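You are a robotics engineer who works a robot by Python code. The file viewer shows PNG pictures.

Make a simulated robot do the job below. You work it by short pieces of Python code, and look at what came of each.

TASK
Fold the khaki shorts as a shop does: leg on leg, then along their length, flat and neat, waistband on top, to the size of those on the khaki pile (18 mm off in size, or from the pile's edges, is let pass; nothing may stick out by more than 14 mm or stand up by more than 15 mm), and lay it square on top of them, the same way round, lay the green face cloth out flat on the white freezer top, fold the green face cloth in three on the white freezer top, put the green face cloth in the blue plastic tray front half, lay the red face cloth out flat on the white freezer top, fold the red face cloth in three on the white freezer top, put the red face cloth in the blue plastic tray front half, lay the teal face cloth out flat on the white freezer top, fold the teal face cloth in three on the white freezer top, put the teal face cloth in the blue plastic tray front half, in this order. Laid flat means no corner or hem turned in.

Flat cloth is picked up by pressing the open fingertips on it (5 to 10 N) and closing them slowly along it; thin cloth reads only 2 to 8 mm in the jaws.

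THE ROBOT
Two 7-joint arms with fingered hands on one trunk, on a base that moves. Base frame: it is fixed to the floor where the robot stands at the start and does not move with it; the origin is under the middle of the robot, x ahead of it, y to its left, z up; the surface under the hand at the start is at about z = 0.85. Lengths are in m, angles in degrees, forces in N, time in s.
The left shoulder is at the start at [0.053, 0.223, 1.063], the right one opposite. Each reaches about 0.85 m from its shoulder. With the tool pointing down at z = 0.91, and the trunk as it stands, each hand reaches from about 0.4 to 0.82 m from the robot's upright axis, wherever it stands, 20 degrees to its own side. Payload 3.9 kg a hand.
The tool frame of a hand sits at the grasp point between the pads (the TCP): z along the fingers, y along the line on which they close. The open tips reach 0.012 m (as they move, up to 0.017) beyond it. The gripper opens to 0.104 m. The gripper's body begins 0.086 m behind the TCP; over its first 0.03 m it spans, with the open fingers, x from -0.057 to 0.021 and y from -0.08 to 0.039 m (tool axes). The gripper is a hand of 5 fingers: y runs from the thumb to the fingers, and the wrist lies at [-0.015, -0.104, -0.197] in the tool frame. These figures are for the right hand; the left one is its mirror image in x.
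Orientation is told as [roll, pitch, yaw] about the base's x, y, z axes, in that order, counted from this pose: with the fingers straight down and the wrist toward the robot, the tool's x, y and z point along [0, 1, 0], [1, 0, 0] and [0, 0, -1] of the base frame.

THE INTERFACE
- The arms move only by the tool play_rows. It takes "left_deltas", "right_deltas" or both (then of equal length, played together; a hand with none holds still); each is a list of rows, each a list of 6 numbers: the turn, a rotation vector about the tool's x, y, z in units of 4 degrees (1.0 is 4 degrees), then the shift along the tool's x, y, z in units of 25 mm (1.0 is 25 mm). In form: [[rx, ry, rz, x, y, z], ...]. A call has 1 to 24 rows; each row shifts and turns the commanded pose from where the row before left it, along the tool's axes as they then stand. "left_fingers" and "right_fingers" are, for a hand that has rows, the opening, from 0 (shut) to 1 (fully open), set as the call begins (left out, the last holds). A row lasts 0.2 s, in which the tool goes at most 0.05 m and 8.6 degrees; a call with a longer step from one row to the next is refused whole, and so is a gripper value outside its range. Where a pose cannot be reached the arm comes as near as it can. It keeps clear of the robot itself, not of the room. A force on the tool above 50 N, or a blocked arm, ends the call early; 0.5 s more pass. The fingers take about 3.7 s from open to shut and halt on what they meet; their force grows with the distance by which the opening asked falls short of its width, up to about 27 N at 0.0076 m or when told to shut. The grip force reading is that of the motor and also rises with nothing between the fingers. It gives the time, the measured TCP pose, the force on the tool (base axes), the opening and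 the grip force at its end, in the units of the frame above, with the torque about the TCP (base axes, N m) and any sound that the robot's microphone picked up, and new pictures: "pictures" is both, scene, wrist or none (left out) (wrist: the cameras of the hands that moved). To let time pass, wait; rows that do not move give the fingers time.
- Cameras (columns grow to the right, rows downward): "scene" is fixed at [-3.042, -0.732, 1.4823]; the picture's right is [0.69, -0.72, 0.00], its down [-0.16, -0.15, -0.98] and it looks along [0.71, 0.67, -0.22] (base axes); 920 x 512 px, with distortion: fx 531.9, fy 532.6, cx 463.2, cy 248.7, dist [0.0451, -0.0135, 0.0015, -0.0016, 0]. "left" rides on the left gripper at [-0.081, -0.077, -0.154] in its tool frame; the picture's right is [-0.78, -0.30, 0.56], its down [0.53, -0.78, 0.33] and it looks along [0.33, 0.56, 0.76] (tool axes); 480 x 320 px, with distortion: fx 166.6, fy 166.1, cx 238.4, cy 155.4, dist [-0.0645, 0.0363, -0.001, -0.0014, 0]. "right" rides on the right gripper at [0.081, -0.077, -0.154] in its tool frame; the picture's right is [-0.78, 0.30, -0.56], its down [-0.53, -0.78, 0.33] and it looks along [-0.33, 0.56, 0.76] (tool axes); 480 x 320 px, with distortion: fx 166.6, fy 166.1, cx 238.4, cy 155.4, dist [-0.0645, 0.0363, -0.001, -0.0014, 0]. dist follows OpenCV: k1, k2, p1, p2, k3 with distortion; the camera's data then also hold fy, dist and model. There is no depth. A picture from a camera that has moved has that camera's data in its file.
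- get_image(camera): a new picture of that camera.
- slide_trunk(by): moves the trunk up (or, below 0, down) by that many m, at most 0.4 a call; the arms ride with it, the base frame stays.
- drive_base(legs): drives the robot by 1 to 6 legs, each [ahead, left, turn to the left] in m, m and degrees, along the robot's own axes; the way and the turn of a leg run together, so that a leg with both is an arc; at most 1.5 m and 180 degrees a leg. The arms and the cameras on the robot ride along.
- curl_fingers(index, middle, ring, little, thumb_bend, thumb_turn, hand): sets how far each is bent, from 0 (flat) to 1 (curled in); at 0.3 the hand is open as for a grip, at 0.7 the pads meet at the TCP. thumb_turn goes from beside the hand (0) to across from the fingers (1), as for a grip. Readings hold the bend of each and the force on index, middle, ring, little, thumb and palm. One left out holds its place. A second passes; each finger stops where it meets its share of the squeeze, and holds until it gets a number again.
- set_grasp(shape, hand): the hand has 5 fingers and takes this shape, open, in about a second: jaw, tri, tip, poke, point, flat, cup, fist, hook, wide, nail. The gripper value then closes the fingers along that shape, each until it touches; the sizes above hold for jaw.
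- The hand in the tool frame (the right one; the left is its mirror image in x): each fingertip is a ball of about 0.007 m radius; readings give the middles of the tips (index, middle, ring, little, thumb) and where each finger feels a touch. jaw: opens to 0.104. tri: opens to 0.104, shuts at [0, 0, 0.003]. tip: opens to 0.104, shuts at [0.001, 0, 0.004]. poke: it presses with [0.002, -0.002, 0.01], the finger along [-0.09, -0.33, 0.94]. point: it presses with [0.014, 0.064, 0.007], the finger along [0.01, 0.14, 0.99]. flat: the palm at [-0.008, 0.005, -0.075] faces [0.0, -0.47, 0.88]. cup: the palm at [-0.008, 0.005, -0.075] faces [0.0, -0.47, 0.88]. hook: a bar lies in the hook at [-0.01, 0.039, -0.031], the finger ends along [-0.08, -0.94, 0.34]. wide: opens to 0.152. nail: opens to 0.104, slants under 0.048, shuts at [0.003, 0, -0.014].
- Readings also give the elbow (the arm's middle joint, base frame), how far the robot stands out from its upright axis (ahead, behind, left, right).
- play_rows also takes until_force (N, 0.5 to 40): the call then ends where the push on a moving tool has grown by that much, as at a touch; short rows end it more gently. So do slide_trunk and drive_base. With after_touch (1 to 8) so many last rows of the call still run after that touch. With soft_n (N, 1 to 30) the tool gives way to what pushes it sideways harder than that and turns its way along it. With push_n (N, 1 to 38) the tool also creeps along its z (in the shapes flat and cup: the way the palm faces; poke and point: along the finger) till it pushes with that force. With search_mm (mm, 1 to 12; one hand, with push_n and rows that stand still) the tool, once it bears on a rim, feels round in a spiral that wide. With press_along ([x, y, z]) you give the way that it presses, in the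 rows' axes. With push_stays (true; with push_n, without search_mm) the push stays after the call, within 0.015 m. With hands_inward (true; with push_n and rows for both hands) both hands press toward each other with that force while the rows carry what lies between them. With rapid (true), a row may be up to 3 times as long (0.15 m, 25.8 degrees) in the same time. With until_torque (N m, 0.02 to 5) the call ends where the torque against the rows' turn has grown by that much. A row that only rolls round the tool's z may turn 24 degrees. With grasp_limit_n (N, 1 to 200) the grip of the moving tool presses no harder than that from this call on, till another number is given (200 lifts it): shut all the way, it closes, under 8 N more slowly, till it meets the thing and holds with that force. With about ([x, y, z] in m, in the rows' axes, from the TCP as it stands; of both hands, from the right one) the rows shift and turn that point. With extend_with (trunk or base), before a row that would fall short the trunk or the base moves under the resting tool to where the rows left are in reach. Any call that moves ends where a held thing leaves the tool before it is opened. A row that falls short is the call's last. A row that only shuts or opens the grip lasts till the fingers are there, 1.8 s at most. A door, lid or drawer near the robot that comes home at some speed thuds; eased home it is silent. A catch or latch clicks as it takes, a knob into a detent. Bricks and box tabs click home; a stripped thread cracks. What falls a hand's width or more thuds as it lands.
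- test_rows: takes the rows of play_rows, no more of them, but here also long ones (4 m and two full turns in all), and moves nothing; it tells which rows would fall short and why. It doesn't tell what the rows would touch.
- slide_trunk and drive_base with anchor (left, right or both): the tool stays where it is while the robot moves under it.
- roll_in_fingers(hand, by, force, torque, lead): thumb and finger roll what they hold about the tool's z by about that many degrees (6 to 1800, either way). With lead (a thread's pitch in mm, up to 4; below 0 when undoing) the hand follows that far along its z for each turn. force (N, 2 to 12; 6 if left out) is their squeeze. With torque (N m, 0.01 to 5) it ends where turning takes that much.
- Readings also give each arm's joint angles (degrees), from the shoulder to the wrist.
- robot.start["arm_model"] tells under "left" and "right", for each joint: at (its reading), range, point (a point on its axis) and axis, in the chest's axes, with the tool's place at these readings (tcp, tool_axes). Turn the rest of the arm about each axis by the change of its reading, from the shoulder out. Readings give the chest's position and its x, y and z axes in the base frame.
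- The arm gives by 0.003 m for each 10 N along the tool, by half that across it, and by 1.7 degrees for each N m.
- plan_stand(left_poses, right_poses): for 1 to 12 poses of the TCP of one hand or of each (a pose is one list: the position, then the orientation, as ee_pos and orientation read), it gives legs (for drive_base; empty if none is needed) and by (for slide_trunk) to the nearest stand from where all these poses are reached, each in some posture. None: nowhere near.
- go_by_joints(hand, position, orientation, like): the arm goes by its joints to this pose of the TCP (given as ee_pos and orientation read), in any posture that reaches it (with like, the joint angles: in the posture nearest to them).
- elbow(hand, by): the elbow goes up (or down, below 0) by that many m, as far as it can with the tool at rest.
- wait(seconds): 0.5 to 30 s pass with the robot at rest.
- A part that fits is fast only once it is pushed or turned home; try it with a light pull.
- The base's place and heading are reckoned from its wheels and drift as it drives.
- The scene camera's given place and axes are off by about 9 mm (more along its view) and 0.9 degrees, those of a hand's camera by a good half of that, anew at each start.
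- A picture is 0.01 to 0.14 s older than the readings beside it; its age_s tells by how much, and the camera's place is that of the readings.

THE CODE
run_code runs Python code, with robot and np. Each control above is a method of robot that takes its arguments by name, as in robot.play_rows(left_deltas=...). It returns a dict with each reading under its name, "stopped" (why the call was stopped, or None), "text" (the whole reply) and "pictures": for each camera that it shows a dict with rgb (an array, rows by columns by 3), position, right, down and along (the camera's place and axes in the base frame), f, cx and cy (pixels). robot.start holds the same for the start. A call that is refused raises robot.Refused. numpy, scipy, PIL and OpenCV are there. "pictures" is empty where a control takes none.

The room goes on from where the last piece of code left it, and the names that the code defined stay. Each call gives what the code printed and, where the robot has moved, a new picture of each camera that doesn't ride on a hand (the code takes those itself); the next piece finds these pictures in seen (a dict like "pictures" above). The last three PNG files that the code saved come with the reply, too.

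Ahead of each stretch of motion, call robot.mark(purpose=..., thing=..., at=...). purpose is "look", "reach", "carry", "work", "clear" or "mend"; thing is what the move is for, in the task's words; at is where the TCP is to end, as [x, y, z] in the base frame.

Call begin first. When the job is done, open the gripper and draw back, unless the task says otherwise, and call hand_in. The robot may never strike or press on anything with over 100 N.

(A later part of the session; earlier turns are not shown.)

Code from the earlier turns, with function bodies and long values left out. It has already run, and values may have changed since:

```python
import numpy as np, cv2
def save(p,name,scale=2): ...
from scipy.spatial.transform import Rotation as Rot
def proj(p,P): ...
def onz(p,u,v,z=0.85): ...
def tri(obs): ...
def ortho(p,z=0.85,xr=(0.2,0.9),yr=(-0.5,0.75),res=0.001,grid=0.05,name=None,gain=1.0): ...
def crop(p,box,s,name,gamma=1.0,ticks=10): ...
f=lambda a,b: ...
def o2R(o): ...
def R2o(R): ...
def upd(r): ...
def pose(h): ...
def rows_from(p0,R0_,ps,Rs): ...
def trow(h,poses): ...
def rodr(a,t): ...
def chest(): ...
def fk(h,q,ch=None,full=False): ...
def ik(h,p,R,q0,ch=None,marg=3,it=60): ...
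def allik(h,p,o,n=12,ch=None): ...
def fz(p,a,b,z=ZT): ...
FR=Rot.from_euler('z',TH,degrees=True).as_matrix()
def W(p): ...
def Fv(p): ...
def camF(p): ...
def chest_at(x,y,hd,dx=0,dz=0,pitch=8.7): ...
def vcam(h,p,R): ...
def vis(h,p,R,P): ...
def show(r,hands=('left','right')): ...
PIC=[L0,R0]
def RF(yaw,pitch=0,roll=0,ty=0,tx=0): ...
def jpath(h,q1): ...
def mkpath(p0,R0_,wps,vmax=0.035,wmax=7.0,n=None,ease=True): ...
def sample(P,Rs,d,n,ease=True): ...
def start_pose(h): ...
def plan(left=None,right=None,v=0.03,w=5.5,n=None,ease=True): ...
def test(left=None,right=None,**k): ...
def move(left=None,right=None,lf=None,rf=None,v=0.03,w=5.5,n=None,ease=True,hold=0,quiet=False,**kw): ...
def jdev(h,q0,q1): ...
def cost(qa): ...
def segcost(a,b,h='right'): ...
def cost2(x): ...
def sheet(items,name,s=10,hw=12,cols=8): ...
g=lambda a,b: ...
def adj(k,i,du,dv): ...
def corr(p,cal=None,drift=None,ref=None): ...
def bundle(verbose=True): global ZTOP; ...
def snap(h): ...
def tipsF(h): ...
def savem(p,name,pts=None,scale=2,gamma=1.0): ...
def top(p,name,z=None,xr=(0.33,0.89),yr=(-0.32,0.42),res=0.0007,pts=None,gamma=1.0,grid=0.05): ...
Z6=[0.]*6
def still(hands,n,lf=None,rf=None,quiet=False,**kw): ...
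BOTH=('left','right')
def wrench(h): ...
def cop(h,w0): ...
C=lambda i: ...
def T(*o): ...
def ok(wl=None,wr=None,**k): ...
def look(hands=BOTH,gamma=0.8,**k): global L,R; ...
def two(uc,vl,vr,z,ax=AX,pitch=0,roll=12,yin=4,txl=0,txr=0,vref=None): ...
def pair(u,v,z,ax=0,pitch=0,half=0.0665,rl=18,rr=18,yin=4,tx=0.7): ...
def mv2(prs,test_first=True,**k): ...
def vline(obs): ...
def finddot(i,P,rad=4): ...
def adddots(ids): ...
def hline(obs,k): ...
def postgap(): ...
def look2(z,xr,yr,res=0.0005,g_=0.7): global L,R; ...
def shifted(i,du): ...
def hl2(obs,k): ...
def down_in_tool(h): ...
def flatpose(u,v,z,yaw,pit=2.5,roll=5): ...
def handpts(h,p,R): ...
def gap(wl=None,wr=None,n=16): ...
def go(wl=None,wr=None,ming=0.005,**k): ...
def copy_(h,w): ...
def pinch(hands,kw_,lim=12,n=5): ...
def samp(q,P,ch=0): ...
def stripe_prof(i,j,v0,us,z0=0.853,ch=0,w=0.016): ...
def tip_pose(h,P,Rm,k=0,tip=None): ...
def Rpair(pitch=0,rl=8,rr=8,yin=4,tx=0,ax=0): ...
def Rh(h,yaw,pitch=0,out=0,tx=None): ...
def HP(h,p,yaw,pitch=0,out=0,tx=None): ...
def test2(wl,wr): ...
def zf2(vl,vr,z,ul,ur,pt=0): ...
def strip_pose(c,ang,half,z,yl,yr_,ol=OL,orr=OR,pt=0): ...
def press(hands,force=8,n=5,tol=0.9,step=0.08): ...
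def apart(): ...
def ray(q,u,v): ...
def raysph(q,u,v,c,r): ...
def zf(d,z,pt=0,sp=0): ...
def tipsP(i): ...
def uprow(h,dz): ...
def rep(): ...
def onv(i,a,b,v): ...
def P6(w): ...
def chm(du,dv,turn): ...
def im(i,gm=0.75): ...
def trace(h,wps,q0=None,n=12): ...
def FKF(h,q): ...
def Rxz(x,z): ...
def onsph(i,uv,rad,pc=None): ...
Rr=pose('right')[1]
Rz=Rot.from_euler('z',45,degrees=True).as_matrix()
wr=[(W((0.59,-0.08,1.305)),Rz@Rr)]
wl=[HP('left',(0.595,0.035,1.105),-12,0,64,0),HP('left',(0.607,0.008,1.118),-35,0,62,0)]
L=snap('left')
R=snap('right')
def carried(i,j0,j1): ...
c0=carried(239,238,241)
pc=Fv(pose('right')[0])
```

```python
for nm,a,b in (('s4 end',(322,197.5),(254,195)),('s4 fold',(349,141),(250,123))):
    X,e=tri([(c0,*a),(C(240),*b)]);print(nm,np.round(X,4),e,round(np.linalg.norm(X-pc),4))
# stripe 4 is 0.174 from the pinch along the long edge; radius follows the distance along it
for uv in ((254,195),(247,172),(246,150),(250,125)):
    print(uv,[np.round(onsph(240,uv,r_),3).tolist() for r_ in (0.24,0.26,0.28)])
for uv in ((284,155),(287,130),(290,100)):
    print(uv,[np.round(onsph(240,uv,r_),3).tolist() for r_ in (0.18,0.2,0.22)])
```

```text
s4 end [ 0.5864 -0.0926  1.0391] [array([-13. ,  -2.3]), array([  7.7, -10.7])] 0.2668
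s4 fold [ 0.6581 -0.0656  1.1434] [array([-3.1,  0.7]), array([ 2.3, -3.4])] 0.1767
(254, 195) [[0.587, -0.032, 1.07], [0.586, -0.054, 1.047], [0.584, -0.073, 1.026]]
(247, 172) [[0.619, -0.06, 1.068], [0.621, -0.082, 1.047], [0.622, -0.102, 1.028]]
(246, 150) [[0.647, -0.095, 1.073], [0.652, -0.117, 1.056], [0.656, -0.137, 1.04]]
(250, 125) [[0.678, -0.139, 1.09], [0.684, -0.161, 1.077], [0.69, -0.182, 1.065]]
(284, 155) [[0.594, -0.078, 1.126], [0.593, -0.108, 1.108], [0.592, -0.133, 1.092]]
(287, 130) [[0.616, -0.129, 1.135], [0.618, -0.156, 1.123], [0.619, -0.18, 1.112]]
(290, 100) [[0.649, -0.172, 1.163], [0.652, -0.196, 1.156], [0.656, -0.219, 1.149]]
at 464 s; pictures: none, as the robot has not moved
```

```python
tg=np.array((0.573,-0.0645,1.099))
wl=[HP('left',tg+[0.032,0.034,0.008],-43,0,62,0),HP('left',tg,-45,0,62,0)]
print(gap(wl,None));trace('left',wl)
r=go(wl,None,n=7,hold=2,lf=0.32)
L=snap('left');R=snap('right');savem(L,'L.png',None,2,0.7);savem(R,'R.png',None,2,0.6);print(L['id'],R['id'])
crop(L,(195,130,315,240),8,'a.png',0.6,ticks=10)
```

```text
0.104
left maxerr 0.0002 min elbow z 1.0 end elbow [0.426 0.277 1.   ] q [105.  24. -49.  69. 124. -79.  30.]
t 465.4 stopped None
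left F [ 0.5723 -0.0648  1.0989] oF [-62.1   0.3 -44.8] force [0.6, 0.0, -0.3] open 0.0314 grip 0.0 ff [0.1, 0.0, 0.0, 0.1, 0.0, 0.0] q [105.5, 23.7, -50.1, 68.9, 124.0, -78.5, 31.0] elb [0.353, 0.363, 1.002]
   left_mean force : [0.59, -0.19, -0.45]
   right_mean force : [0.23, 0.39, -0.44]
   left joints allow a turn about the tool's z of : [80.0, -80.0]
242 243
at 466 s; pictures: scene, L.png, R.png, a.png
```

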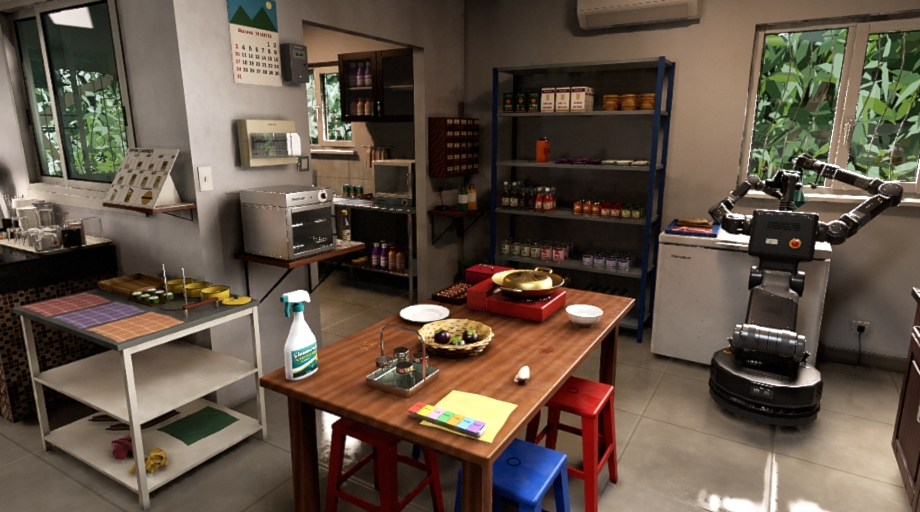

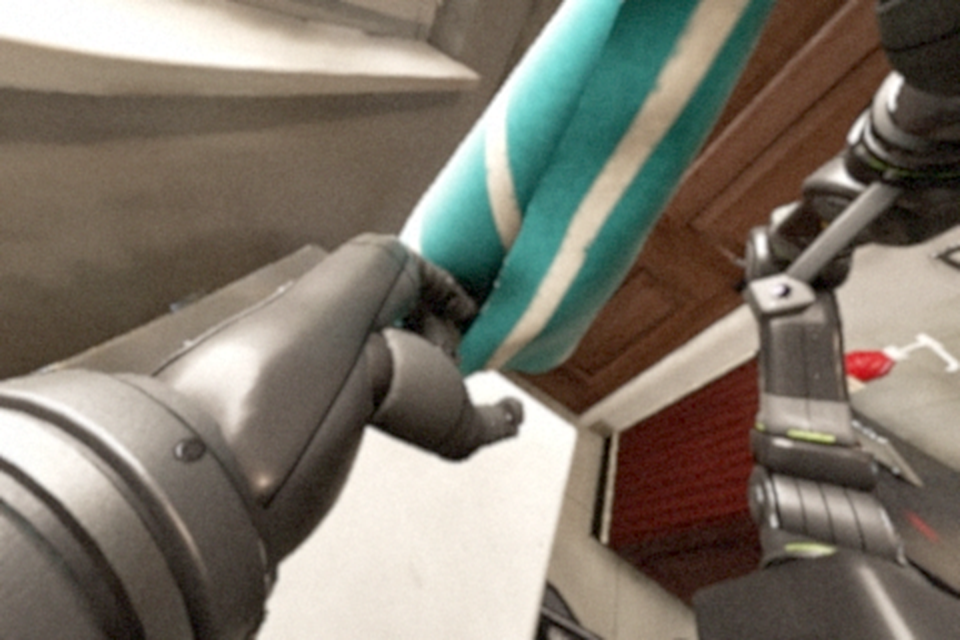

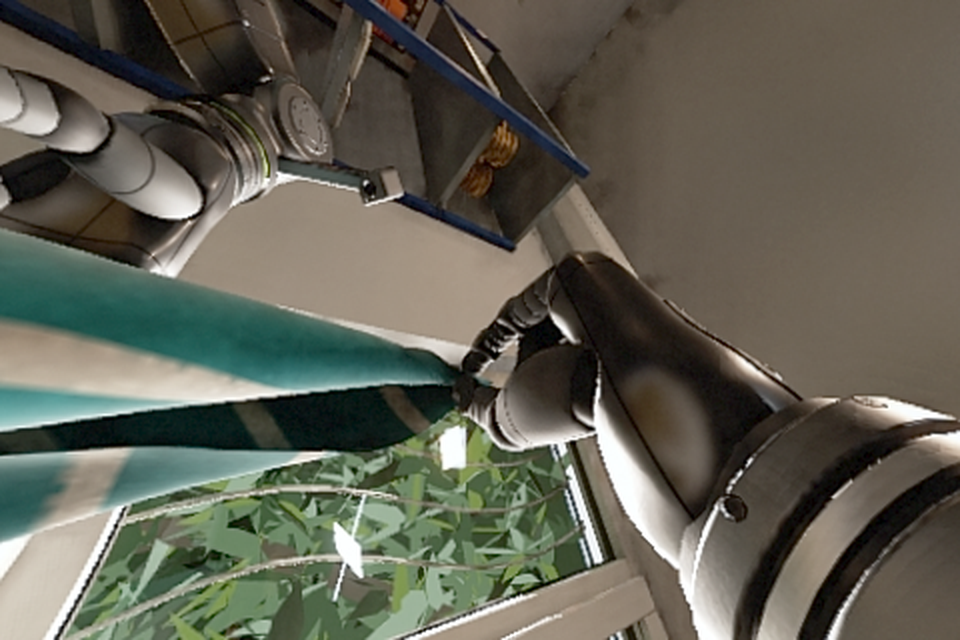

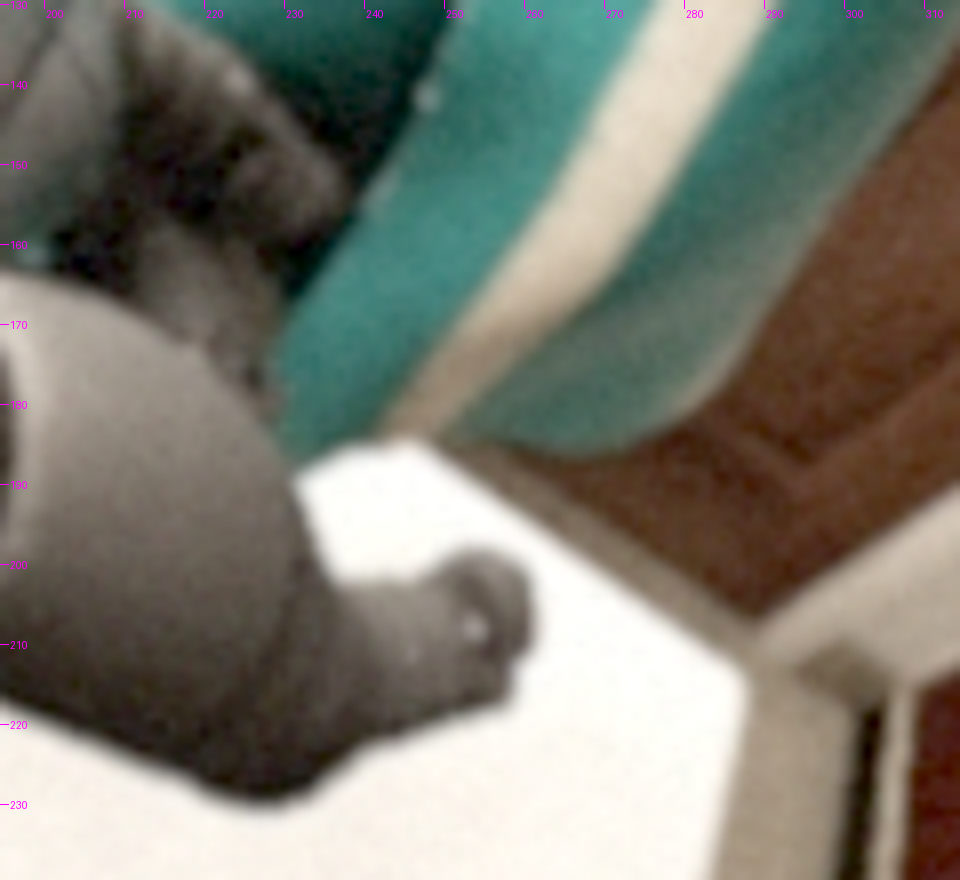

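```python
robot.mark(purpose='work',thing='teal face cloth',at=W(tg).tolist())
r=go([HP('left',tg+[-0.003,-0.004,0.0],-45,0,62,0)],None,n=2,hold=4,lf=0,grasp_limit_n=12,quiet=True)
apart()
L=snap('left');savem(L,'L.png',None,2,0.7);print(L['id'])
crop(L,(195,130,315,240),8,'a.png',0.6,ticks=10)
```

```text
{'left': 0.0134, 'right': 0.0155}
244
at 467 s; pictures: scene, L.png, a.png
```

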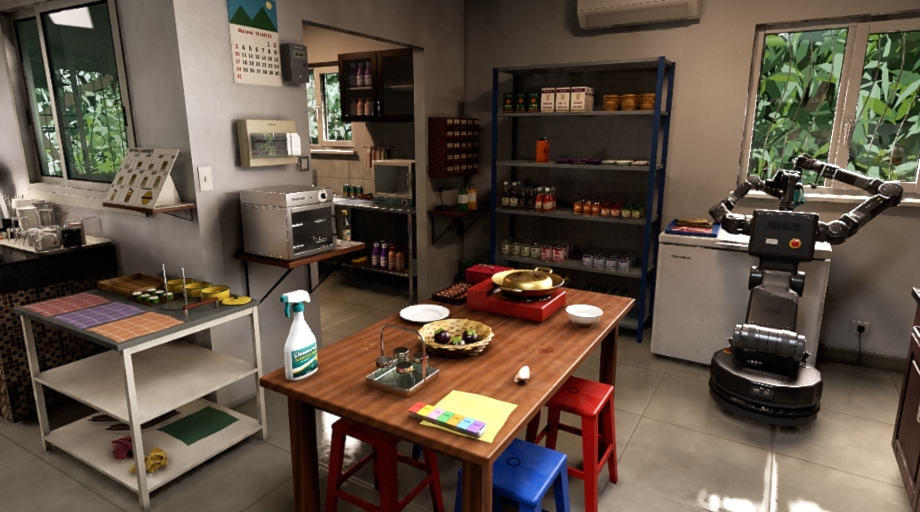

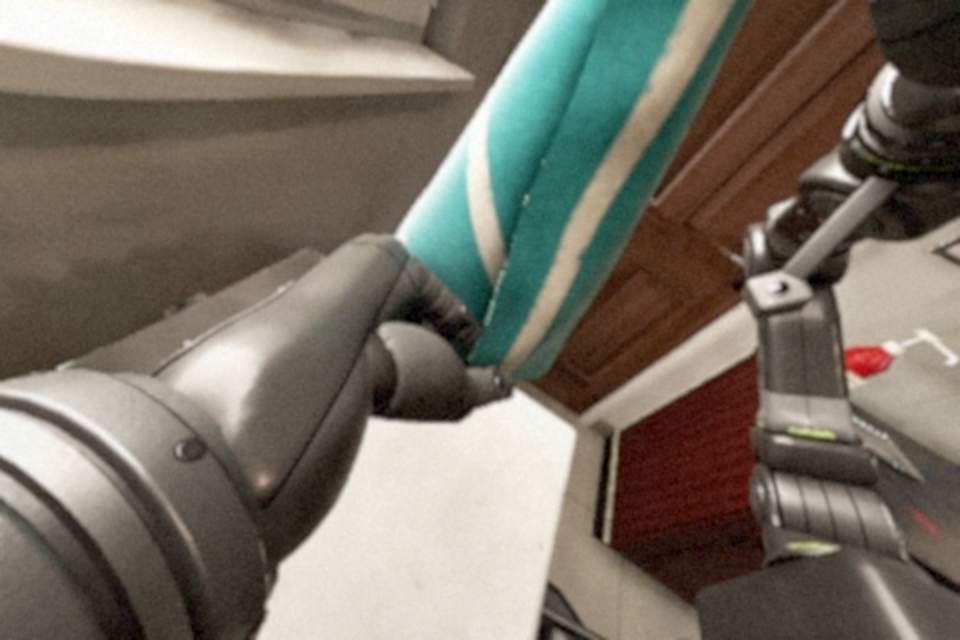

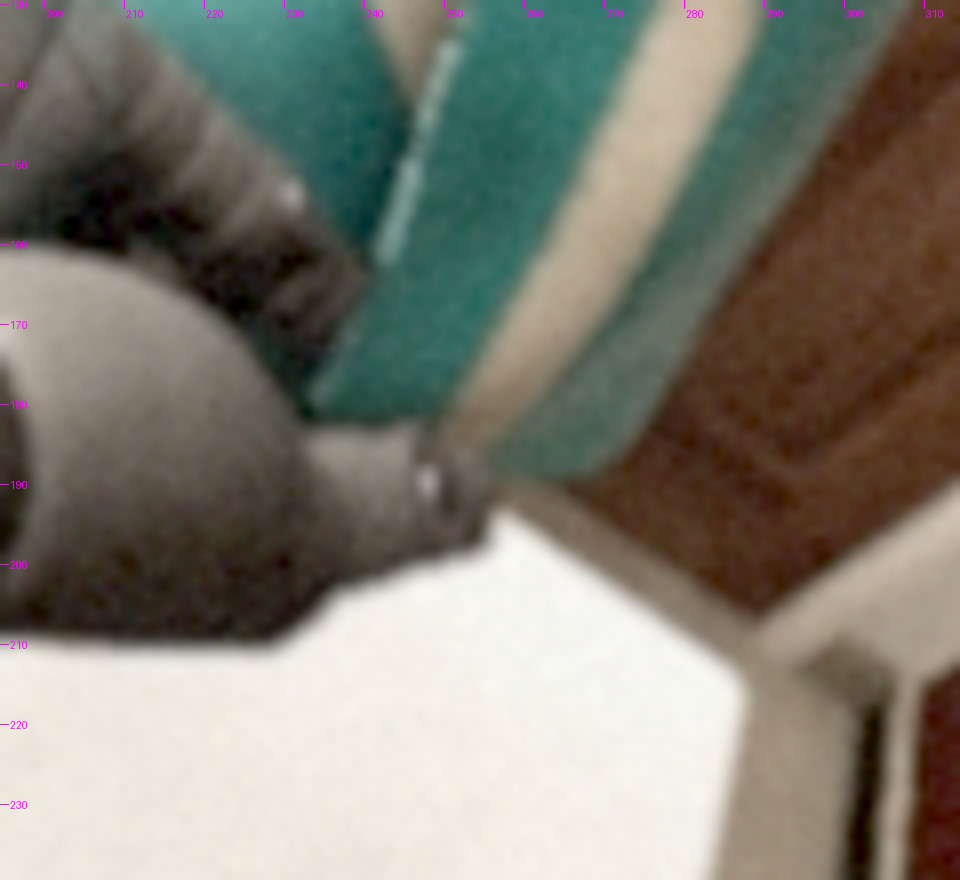

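```python
from scipy.spatial.transform import Slerp
pl0,Rl0=pose('left');pr0,Rr0=pose('right');pl0=Fv(pl0);pr0=Fv(pr0)
m0=(pl0+pr0)/2;d0=pl0-pr0;L0=np.linalg.norm(d0);d0/=L0;m1=np.array((0.485,-0.08,1.166));d1=np.array((0,1.,0))
Rl1=Rh('left',-3,20,11);Rr1=Rh('right',3,20,11)
sl=Slerp([0,1],Rot.from_matrix([Rl0,Rl1]));sr=Slerp([0,1],Rot.from_matrix([Rr0,Rr1]))
om=np.arccos(d0@d1);wl=[];wr=[]
for s in (0.2,0.4,0.6,0.8,1.0):
    d=(np.sin((1-s)*om)*d0+np.sin(s*om)*d1)/np.sin(om);m=m0+(m1-m0)*s;Ls=L0*(1-s)+0.204*s-0.012*np.sin(np.pi*s)
    wl.append((W(m+d*Ls/2),sl(s).as_matrix()));wr.append((W(m-d*Ls/2),sr(s).as_matrix()))
print(L0,gap(wl,wr,n=30));trace('left',wl,n=20);trace('right',wr,n=20)
o=plan(wl,wr,n=22);print(len(o['left']));print(robot.test_rows(**{h+'_deltas':x for h,x in o.items()})['text'][:300])
```

```text
0.20782244825812238 0.05
left maxerr 0.0003 min elbow z 1.003 end elbow [0.329 0.345 1.158] q [142.  38. -65. 111.  84. -97.  74.]
right maxerr 0.0003 min elbow z 1.17 end elbow [ 0.246 -0.51   1.192] q [ 164.   46.  -91.  112.  -84.   79. -110.]
22
every row is in reach
left fingertips at the last pose, as now bent (base frame): [[0.475, 0.125, 1.164], [0.444, 0.142, 1.217], [0.438, 0.158, 1.22], [0.434, 0.17, 1.222], [0.463, 0.125, 1.16]]
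right fingertips at the last pose, as now bent (base frame): [[0.519, -0.069, 1.166], [0.498, -0.097, 1.2
at 469 s; pictures: scene
```

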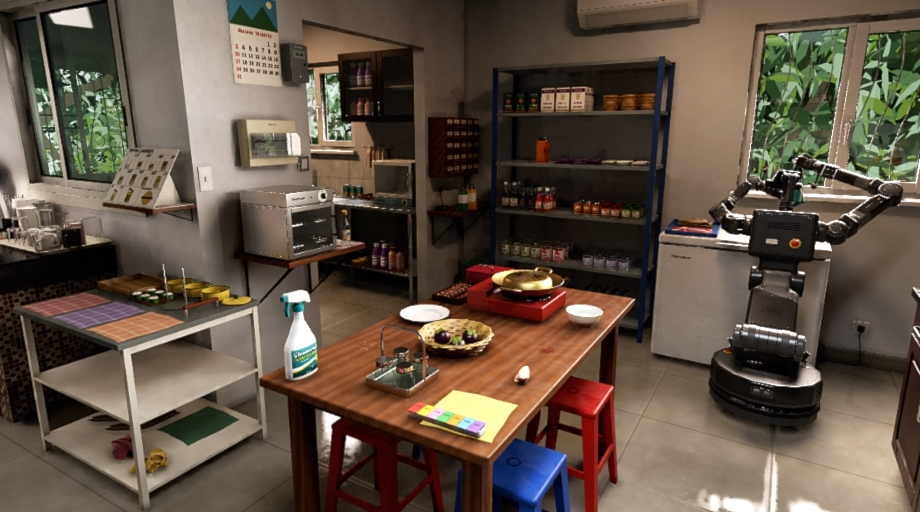

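```python
robot.mark(purpose='carry',thing='teal face cloth',at=W((0.485,0.022,1.166)).tolist())
r=move(wl,wr,n=22,hold=2)
apart()
L=snap('left');R=snap('right');savem(L,'L.png',None,2,0.7);savem(R,'R.png',None,2,0.7);print(L['id'],R['id'])
```

```text
t 473.7 stopped None
left F [0.4848 0.0214 1.1659] oF [-10.9 -19.5  -3.1] force [0.2, -0.3, 0.3] open 0.0 grip 12.5 ff [0.1, 0.0, 0.0, 0.0, 0.0, 0.0] q [142.5, 37.0, -64.6, 110.2, 84.0, -97.0, 74.0] elb [0.246, 0.4059, 1.159]
right F [ 0.4846 -0.1815  1.1651] oF [ 10.9 -19.4   3. ] force [0.4, 0.2, -0.2] open 0.0093 grip 10.2 ff [0.0, 0.0, 0.1, 0.0, 0.0, 0.1] q [151.0, 45.3, -75.3, 111.6, -89.8, 89.1, -109.6] elb [0.385, -0.432, 1.165]
   left_mean force : [0.65, -0.24, 0.34]
   right_mean force : [0.26, -0.04, -0.4]
   left joints allow a turn about the tool's z of : [150.0, -90.0]
   right joints allow a turn about the tool's z of : [80.0, -50.0]
{'left': 0.0122, 'right': 0.0155}
245 246
at 474 s; pictures: scene, L.png, R.png
```

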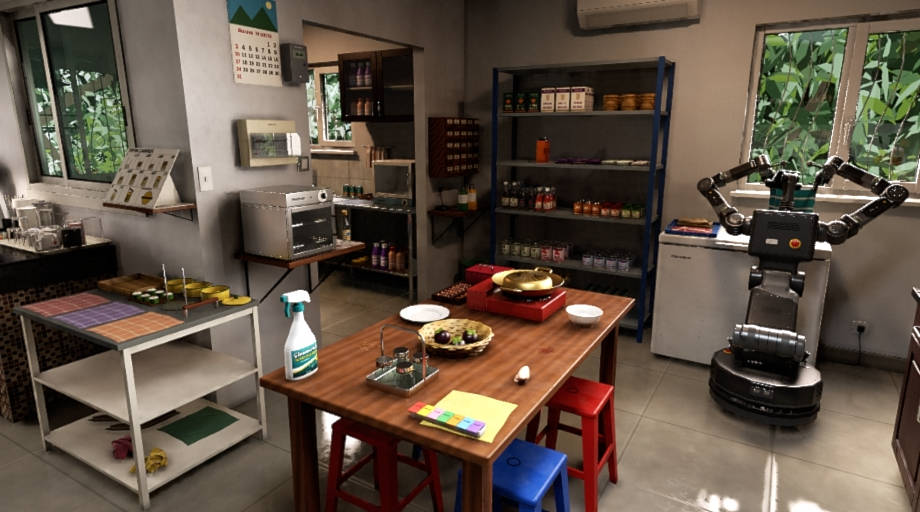

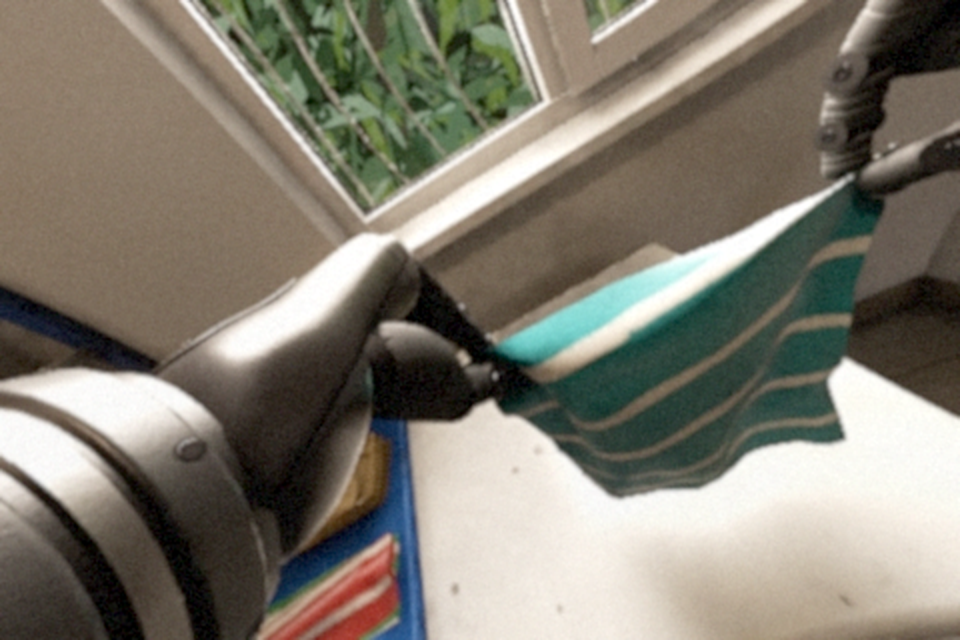

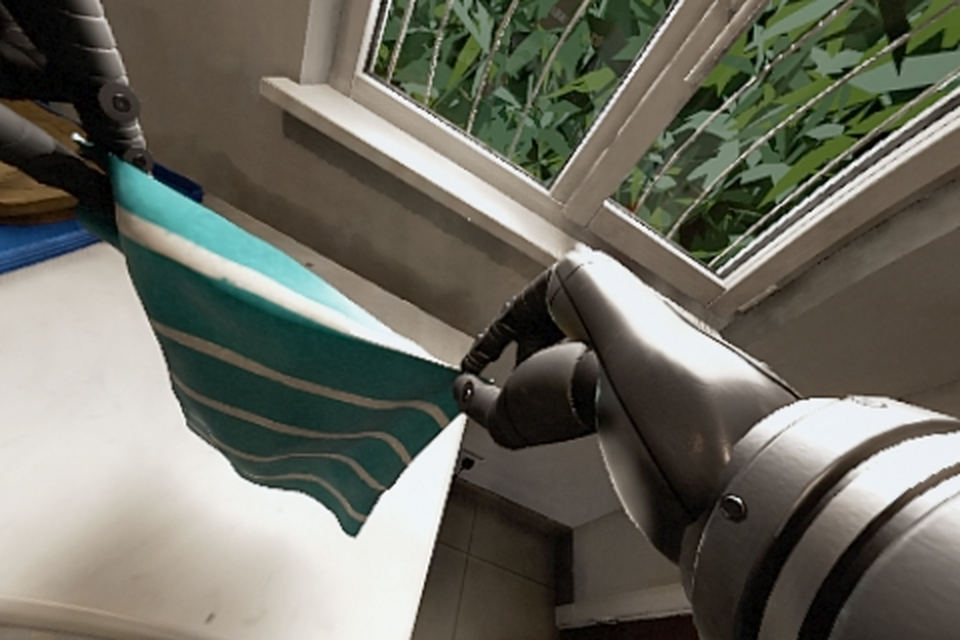

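```python
robot.mark(purpose='work',thing='teal face cloth',at=W((0.748,0.026,0.879)).tolist())
wl=[];wr=[]
for u,z,hv,pt,o_ in ((0.482,1.115,0.104,20,11),(0.525,1.103,0.105,19,11),(0.64,0.987,0.1055,17,10),(0.748,0.879,0.106,16,9)):
    wl.append(HP('left',(u,-0.08+hv,z),-3,pt,o_));wr.append(HP('right',(u,-0.08-hv,z),3,pt,o_))
print(gap(wl,wr))
r=go(wl,wr,n=21,hold=1)
apart()
look(xr=(0.45,0.87),yr=(-0.26,0.10),res=0.0007)
```

```text
0.045
t 478.7 stopped None
left F [0.7482 0.026  0.8791] oF [ -9.3 -15.9  -3. ] force [0.4, -0.7, 0.7] open 0.0 grip 11.9 ff [0.0, 0.0, 0.0, 0.0, 0.0, 0.1] q [107.9, 31.6, -85.0, 86.5, 52.1, -58.8, 63.5] elb [0.329, 0.395, 1.003]
right F [ 0.7497 -0.1851  0.8796] oF [  9.2 -15.8   3.2] force [-0.1, 0.6, -0.2] open 0.0093 grip 9.5 ff [0.0, 0.0, 0.1, 0.0, 0.0, 0.0] q [114.4, 36.2, -94.7, 87.5, -122.3, 52.0, -116.4] elb [0.48, -0.368, 1.03]
   left joints allow a turn about the tool's z of : [100.0, -100.0]
   right joints allow a turn about the tool's z of : [110.0, -30.0]
{'left': 0.0122, 'right': 0.0155}
pics [247, 248]
at 479 s; pictures: scene, L.png, R.png, T.png
```

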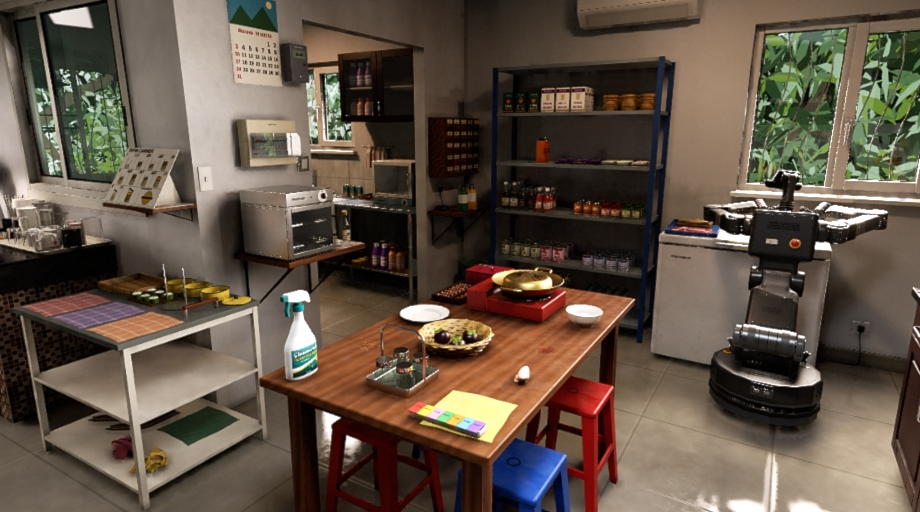

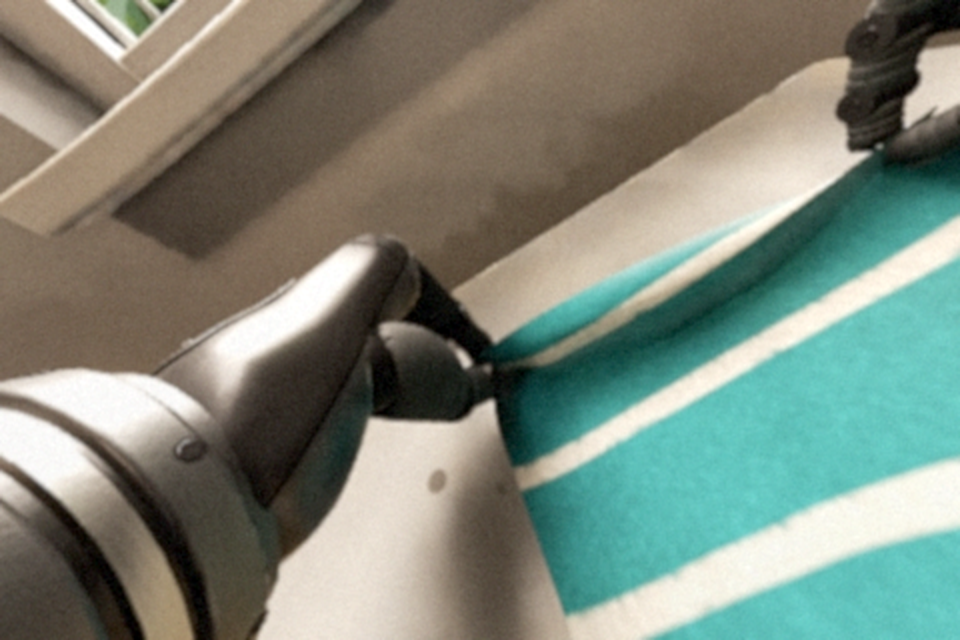

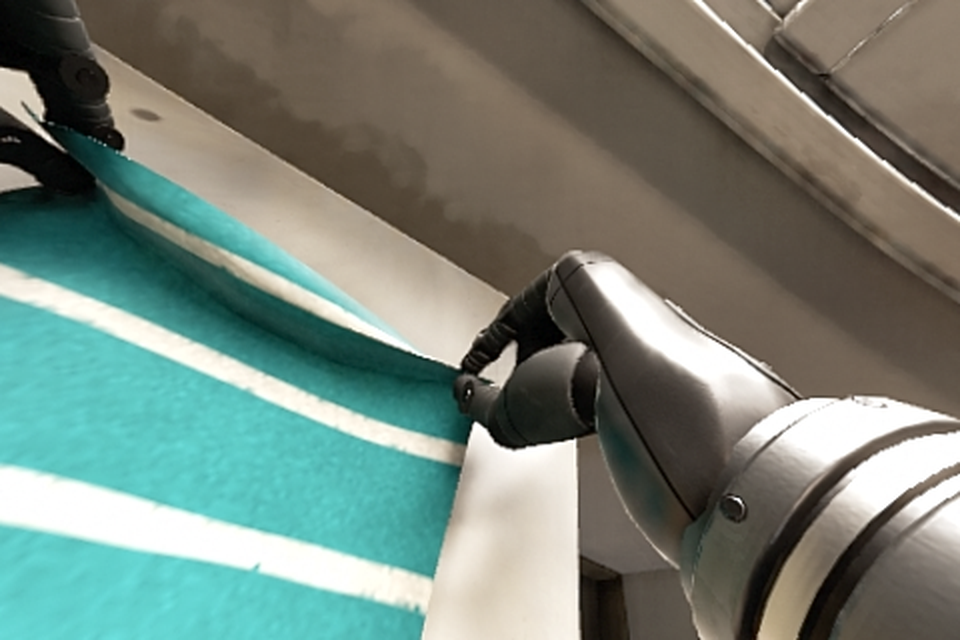

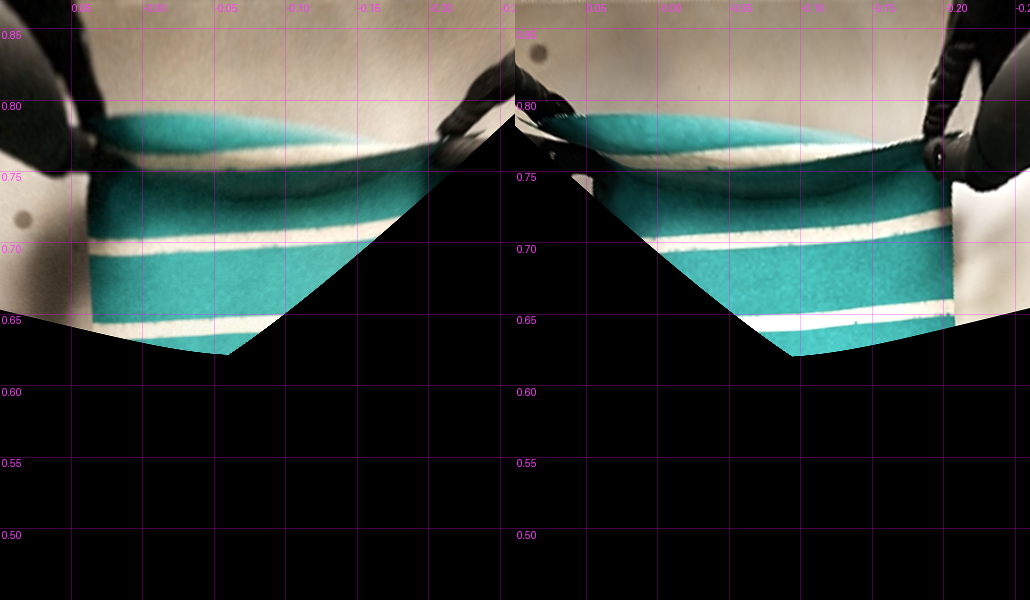

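```python
robot.mark(purpose='clear',thing='teal face cloth',at=W((0.66,0.025,0.955)).tolist())
def both(u,z,hv,pt,o_=9,du=0.002): return HP('left',(u,-0.08+hv,z),-3,pt,o_),HP('right',(u+du,-0.08-hv,z),3,pt,o_)
a,b=both(0.756,0.876,0.1065,26);r=go([a],[b],n=3,quiet=True)
still(BOTH,2,lf=0.24,rf=0.24,quiet=True)
P_=[both(0.785,0.874,0.1065,28),both(0.79,0.90,0.107,24),both(0.74,0.945,0.108,12,10),both(0.665,0.955,0.108,4,10)]
r=go([p[0] for p in P_],[p[1] for p in P_],n=14,hold=1,quiet=True)
look(xr=(0.43,0.87),yr=(-0.26,0.10),res=0.0007)
```

```text
pics [249, 250]
at 485 s; pictures: scene, L.png, R.png, T.png
```

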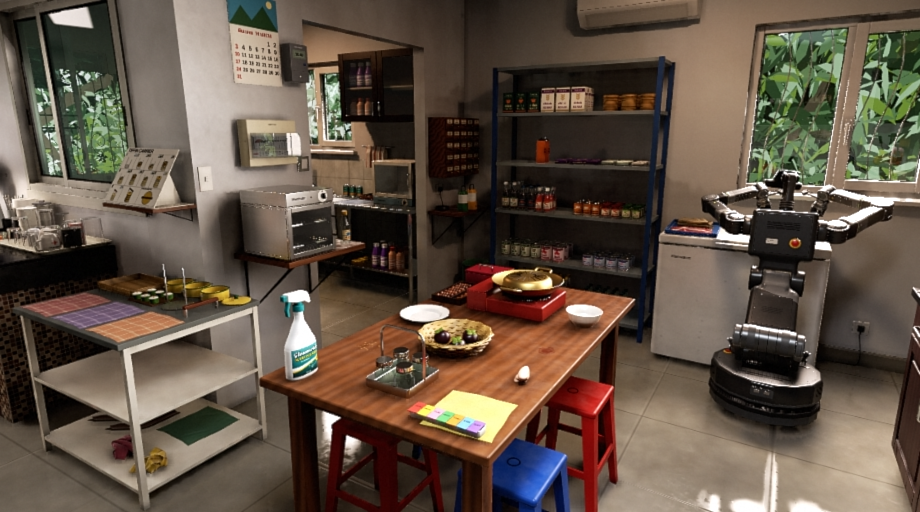

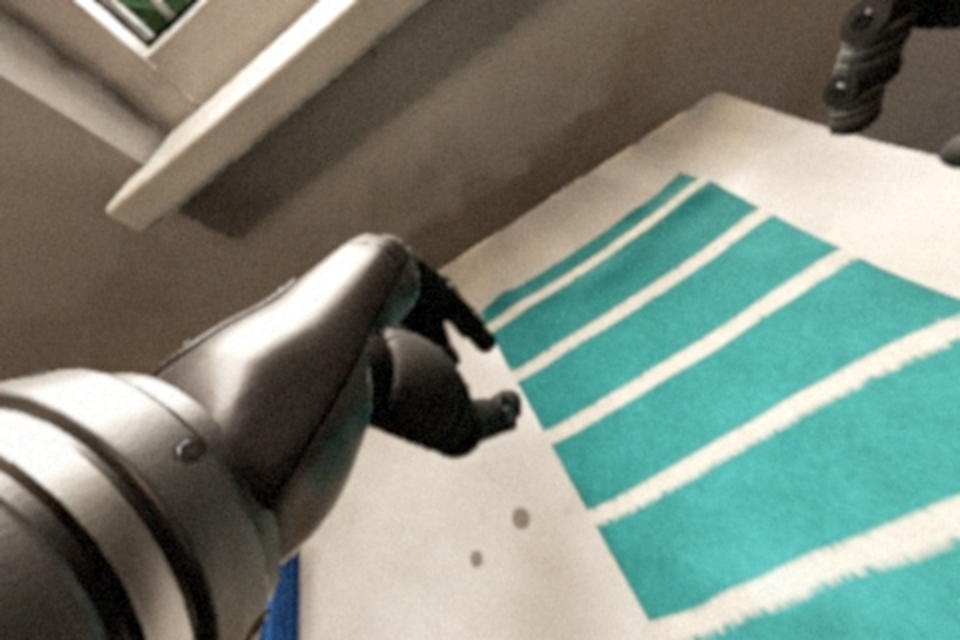

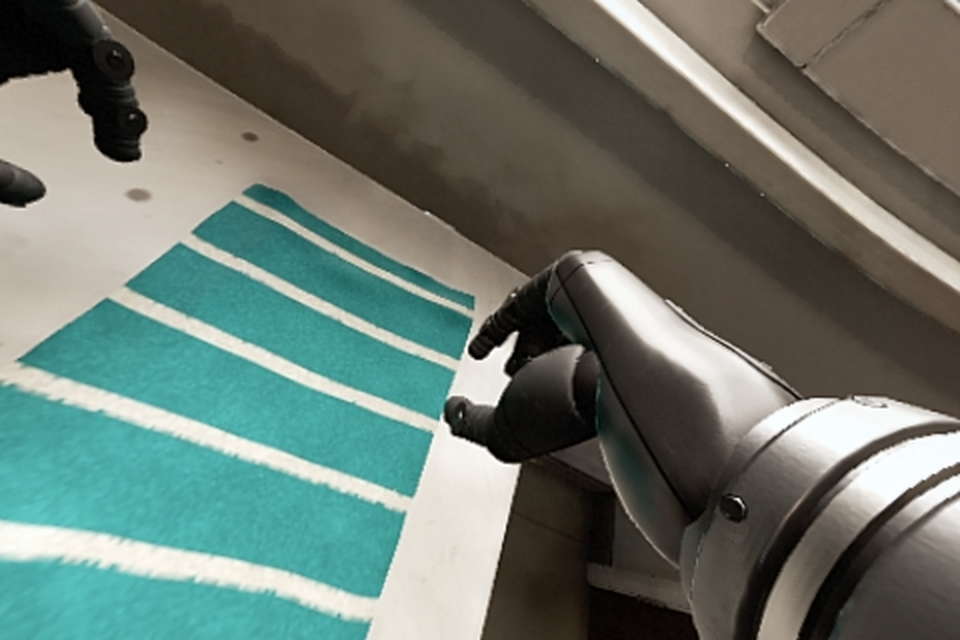

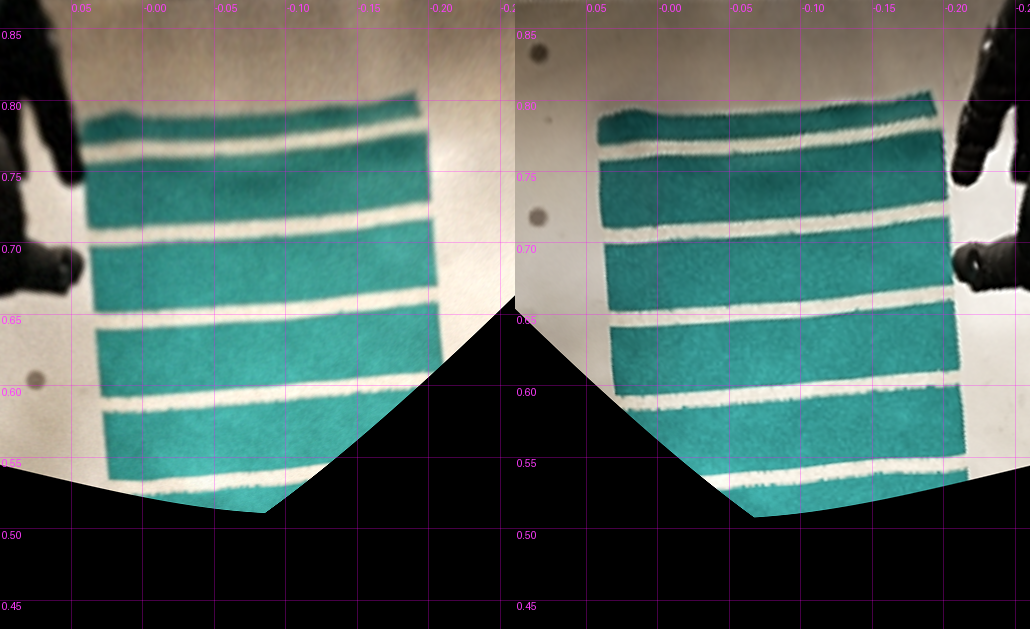

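```python
robot.mark(purpose='reach',thing='teal face cloth',at=W((0.595,0.009,0.861)).tolist())
r=go([HP('left',(0.582,0.008,0.94),3,-6,9)],[HP('right',(0.594,-0.195,0.94),9,-6,6)],n=6,hold=3,lf=0.25,rf=0.25,quiet=True)
look(xr=(0.43,0.87),yr=(-0.26,0.10),res=0.0007)
```

```text
pics [251, 252]
at 487 s; pictures: scene, L.png, R.png, T.png
```

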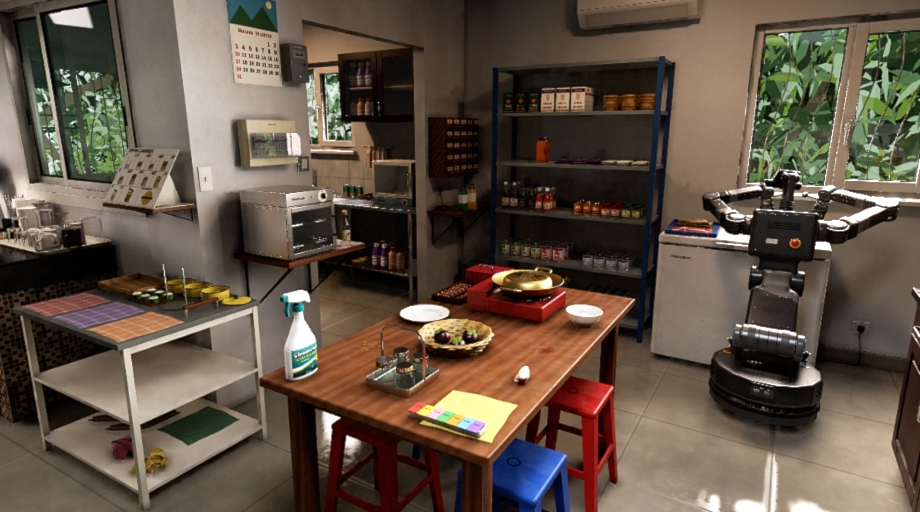

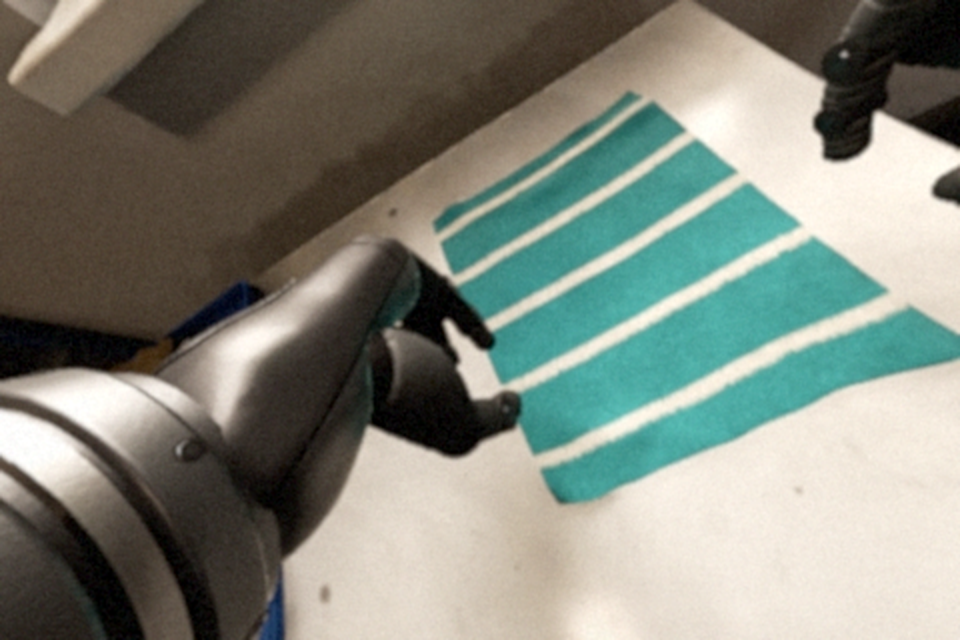

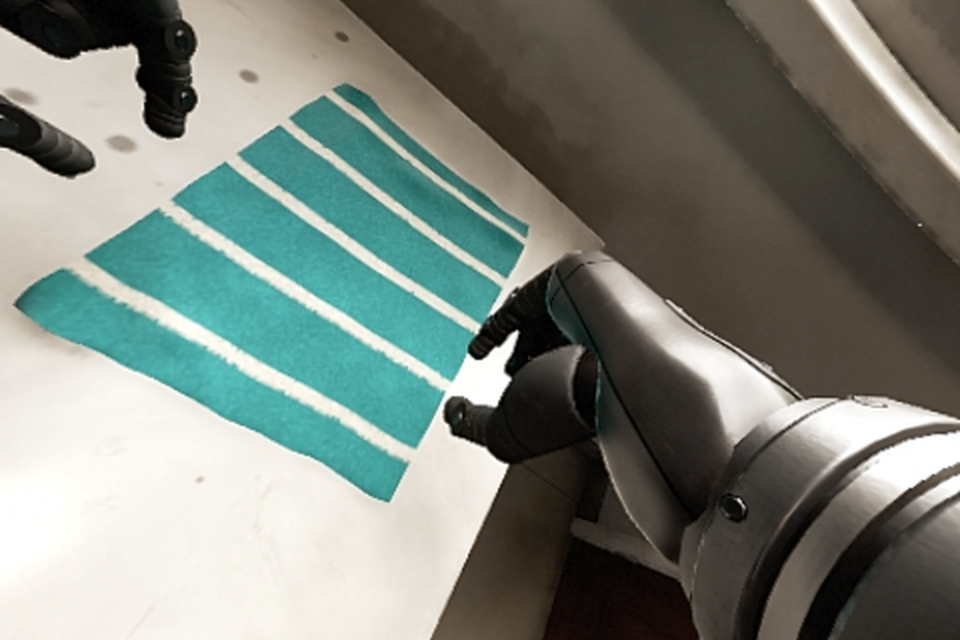

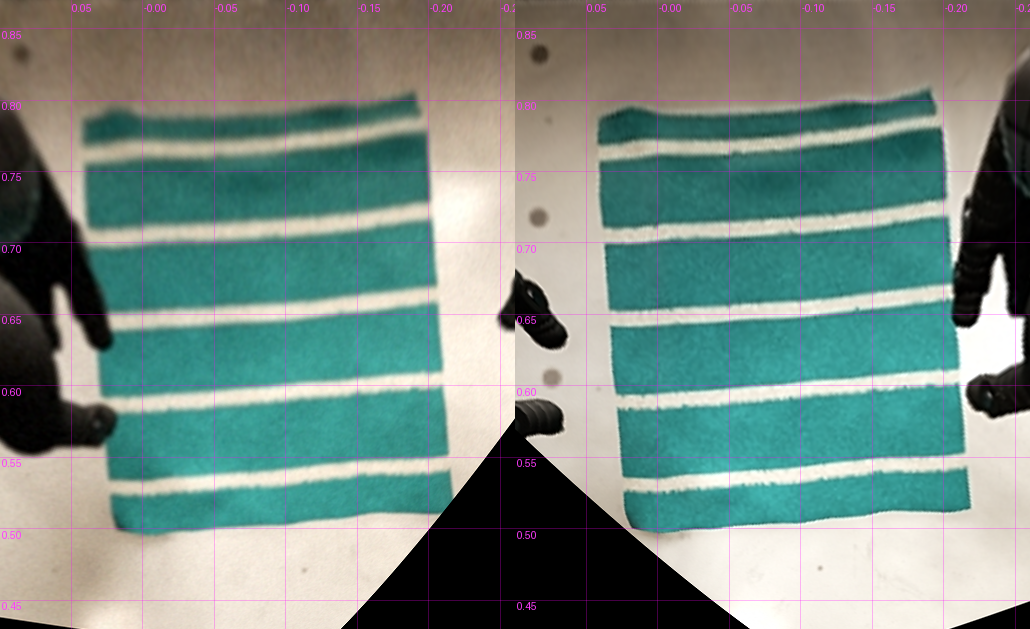

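```python
yl,yr_,ol,orr=1,9,7,5
wl=[HP('left',(0.593,0.009,0.895),yl,-1,ol),HP('left',(0.5955,0.010,0.867),yl,0,ol)]
wr=[HP('right',(0.607,-0.193,0.895),yr_,-1,orr),HP('right',(0.609,-0.193,0.866),yr_,0,orr)]
print(gap(wl,wr))
r=go(wl,wr,n=6,hold=1,quiet=True)
kw=press(BOTH,6.5,tol=0.7)
apart();print({h:np.round(tipsF(h)[[0,4]],4).tolist() for h in BOTH})
```

```text
0.015
{'left': ([6.7, 8.1], 20.2, 0.8624), 'right': ([-21.6, 8.0], 20.5, 0.8617)}
{'left': ([-14.9, 7.4], 19.7, 0.8627), 'right': ([-18.8, 5.6], 20.5, 0.8616)}
{'left': 0.0393, 'right': 0.0409}
{'left': [[0.6146, 0.0095, 0.8586], [0.5753, 0.0091, 0.8599]], 'right': [[0.6296, -0.1898, 0.8567], [0.589, -0.1948, 0.8584]]}
at 491 s; pictures: scene
```

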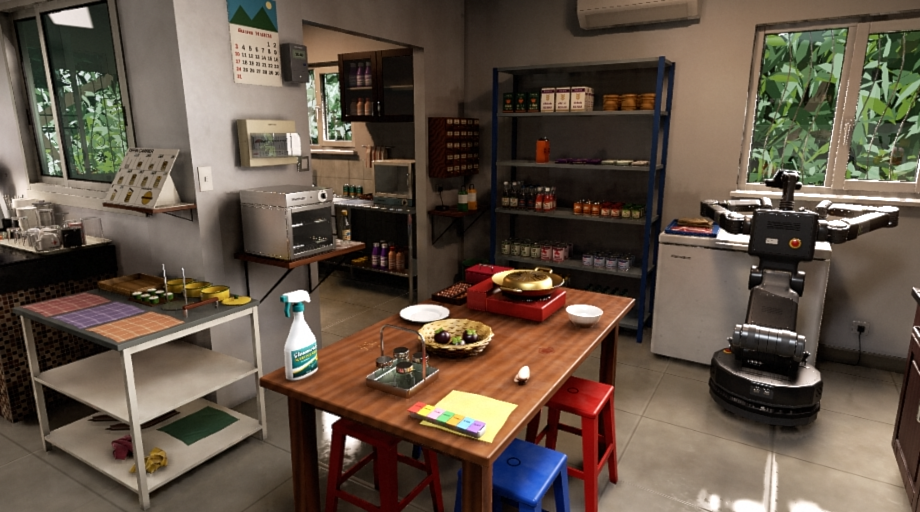

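```python
r=upd(robot.play_rows(left_deltas=[[0.06,0,0,0,0,0],Z6],right_deltas=[[0.12,0,0,0,0,0],Z6],**kw))
for h in BOTH:
    F_,T_=wrench(h);print(h,np.round(F_,1),np.round(T_,3),round(T_[0]/F_[2]*1000,1))
apart();print({h:np.round(tipsF(h)[[0,4]],4).tolist() for h in BOTH})
```

```text
left [-0.2  0.7 -5.4] [0.041 0.009 0.015] -7.6
right [ 0.3  0.5 -2.4] [ 0.017 -0.015 -0.008] -7.3
{'left': 0.0401, 'right': 0.0188}
{'left': [[0.615, 0.009, 0.8585], [0.5749, 0.0081, 0.8593]], 'right': [[0.6183, -0.189, 0.8579], [0.6, -0.1927, 0.8595]]}
at 492 s; pictures: scene
```

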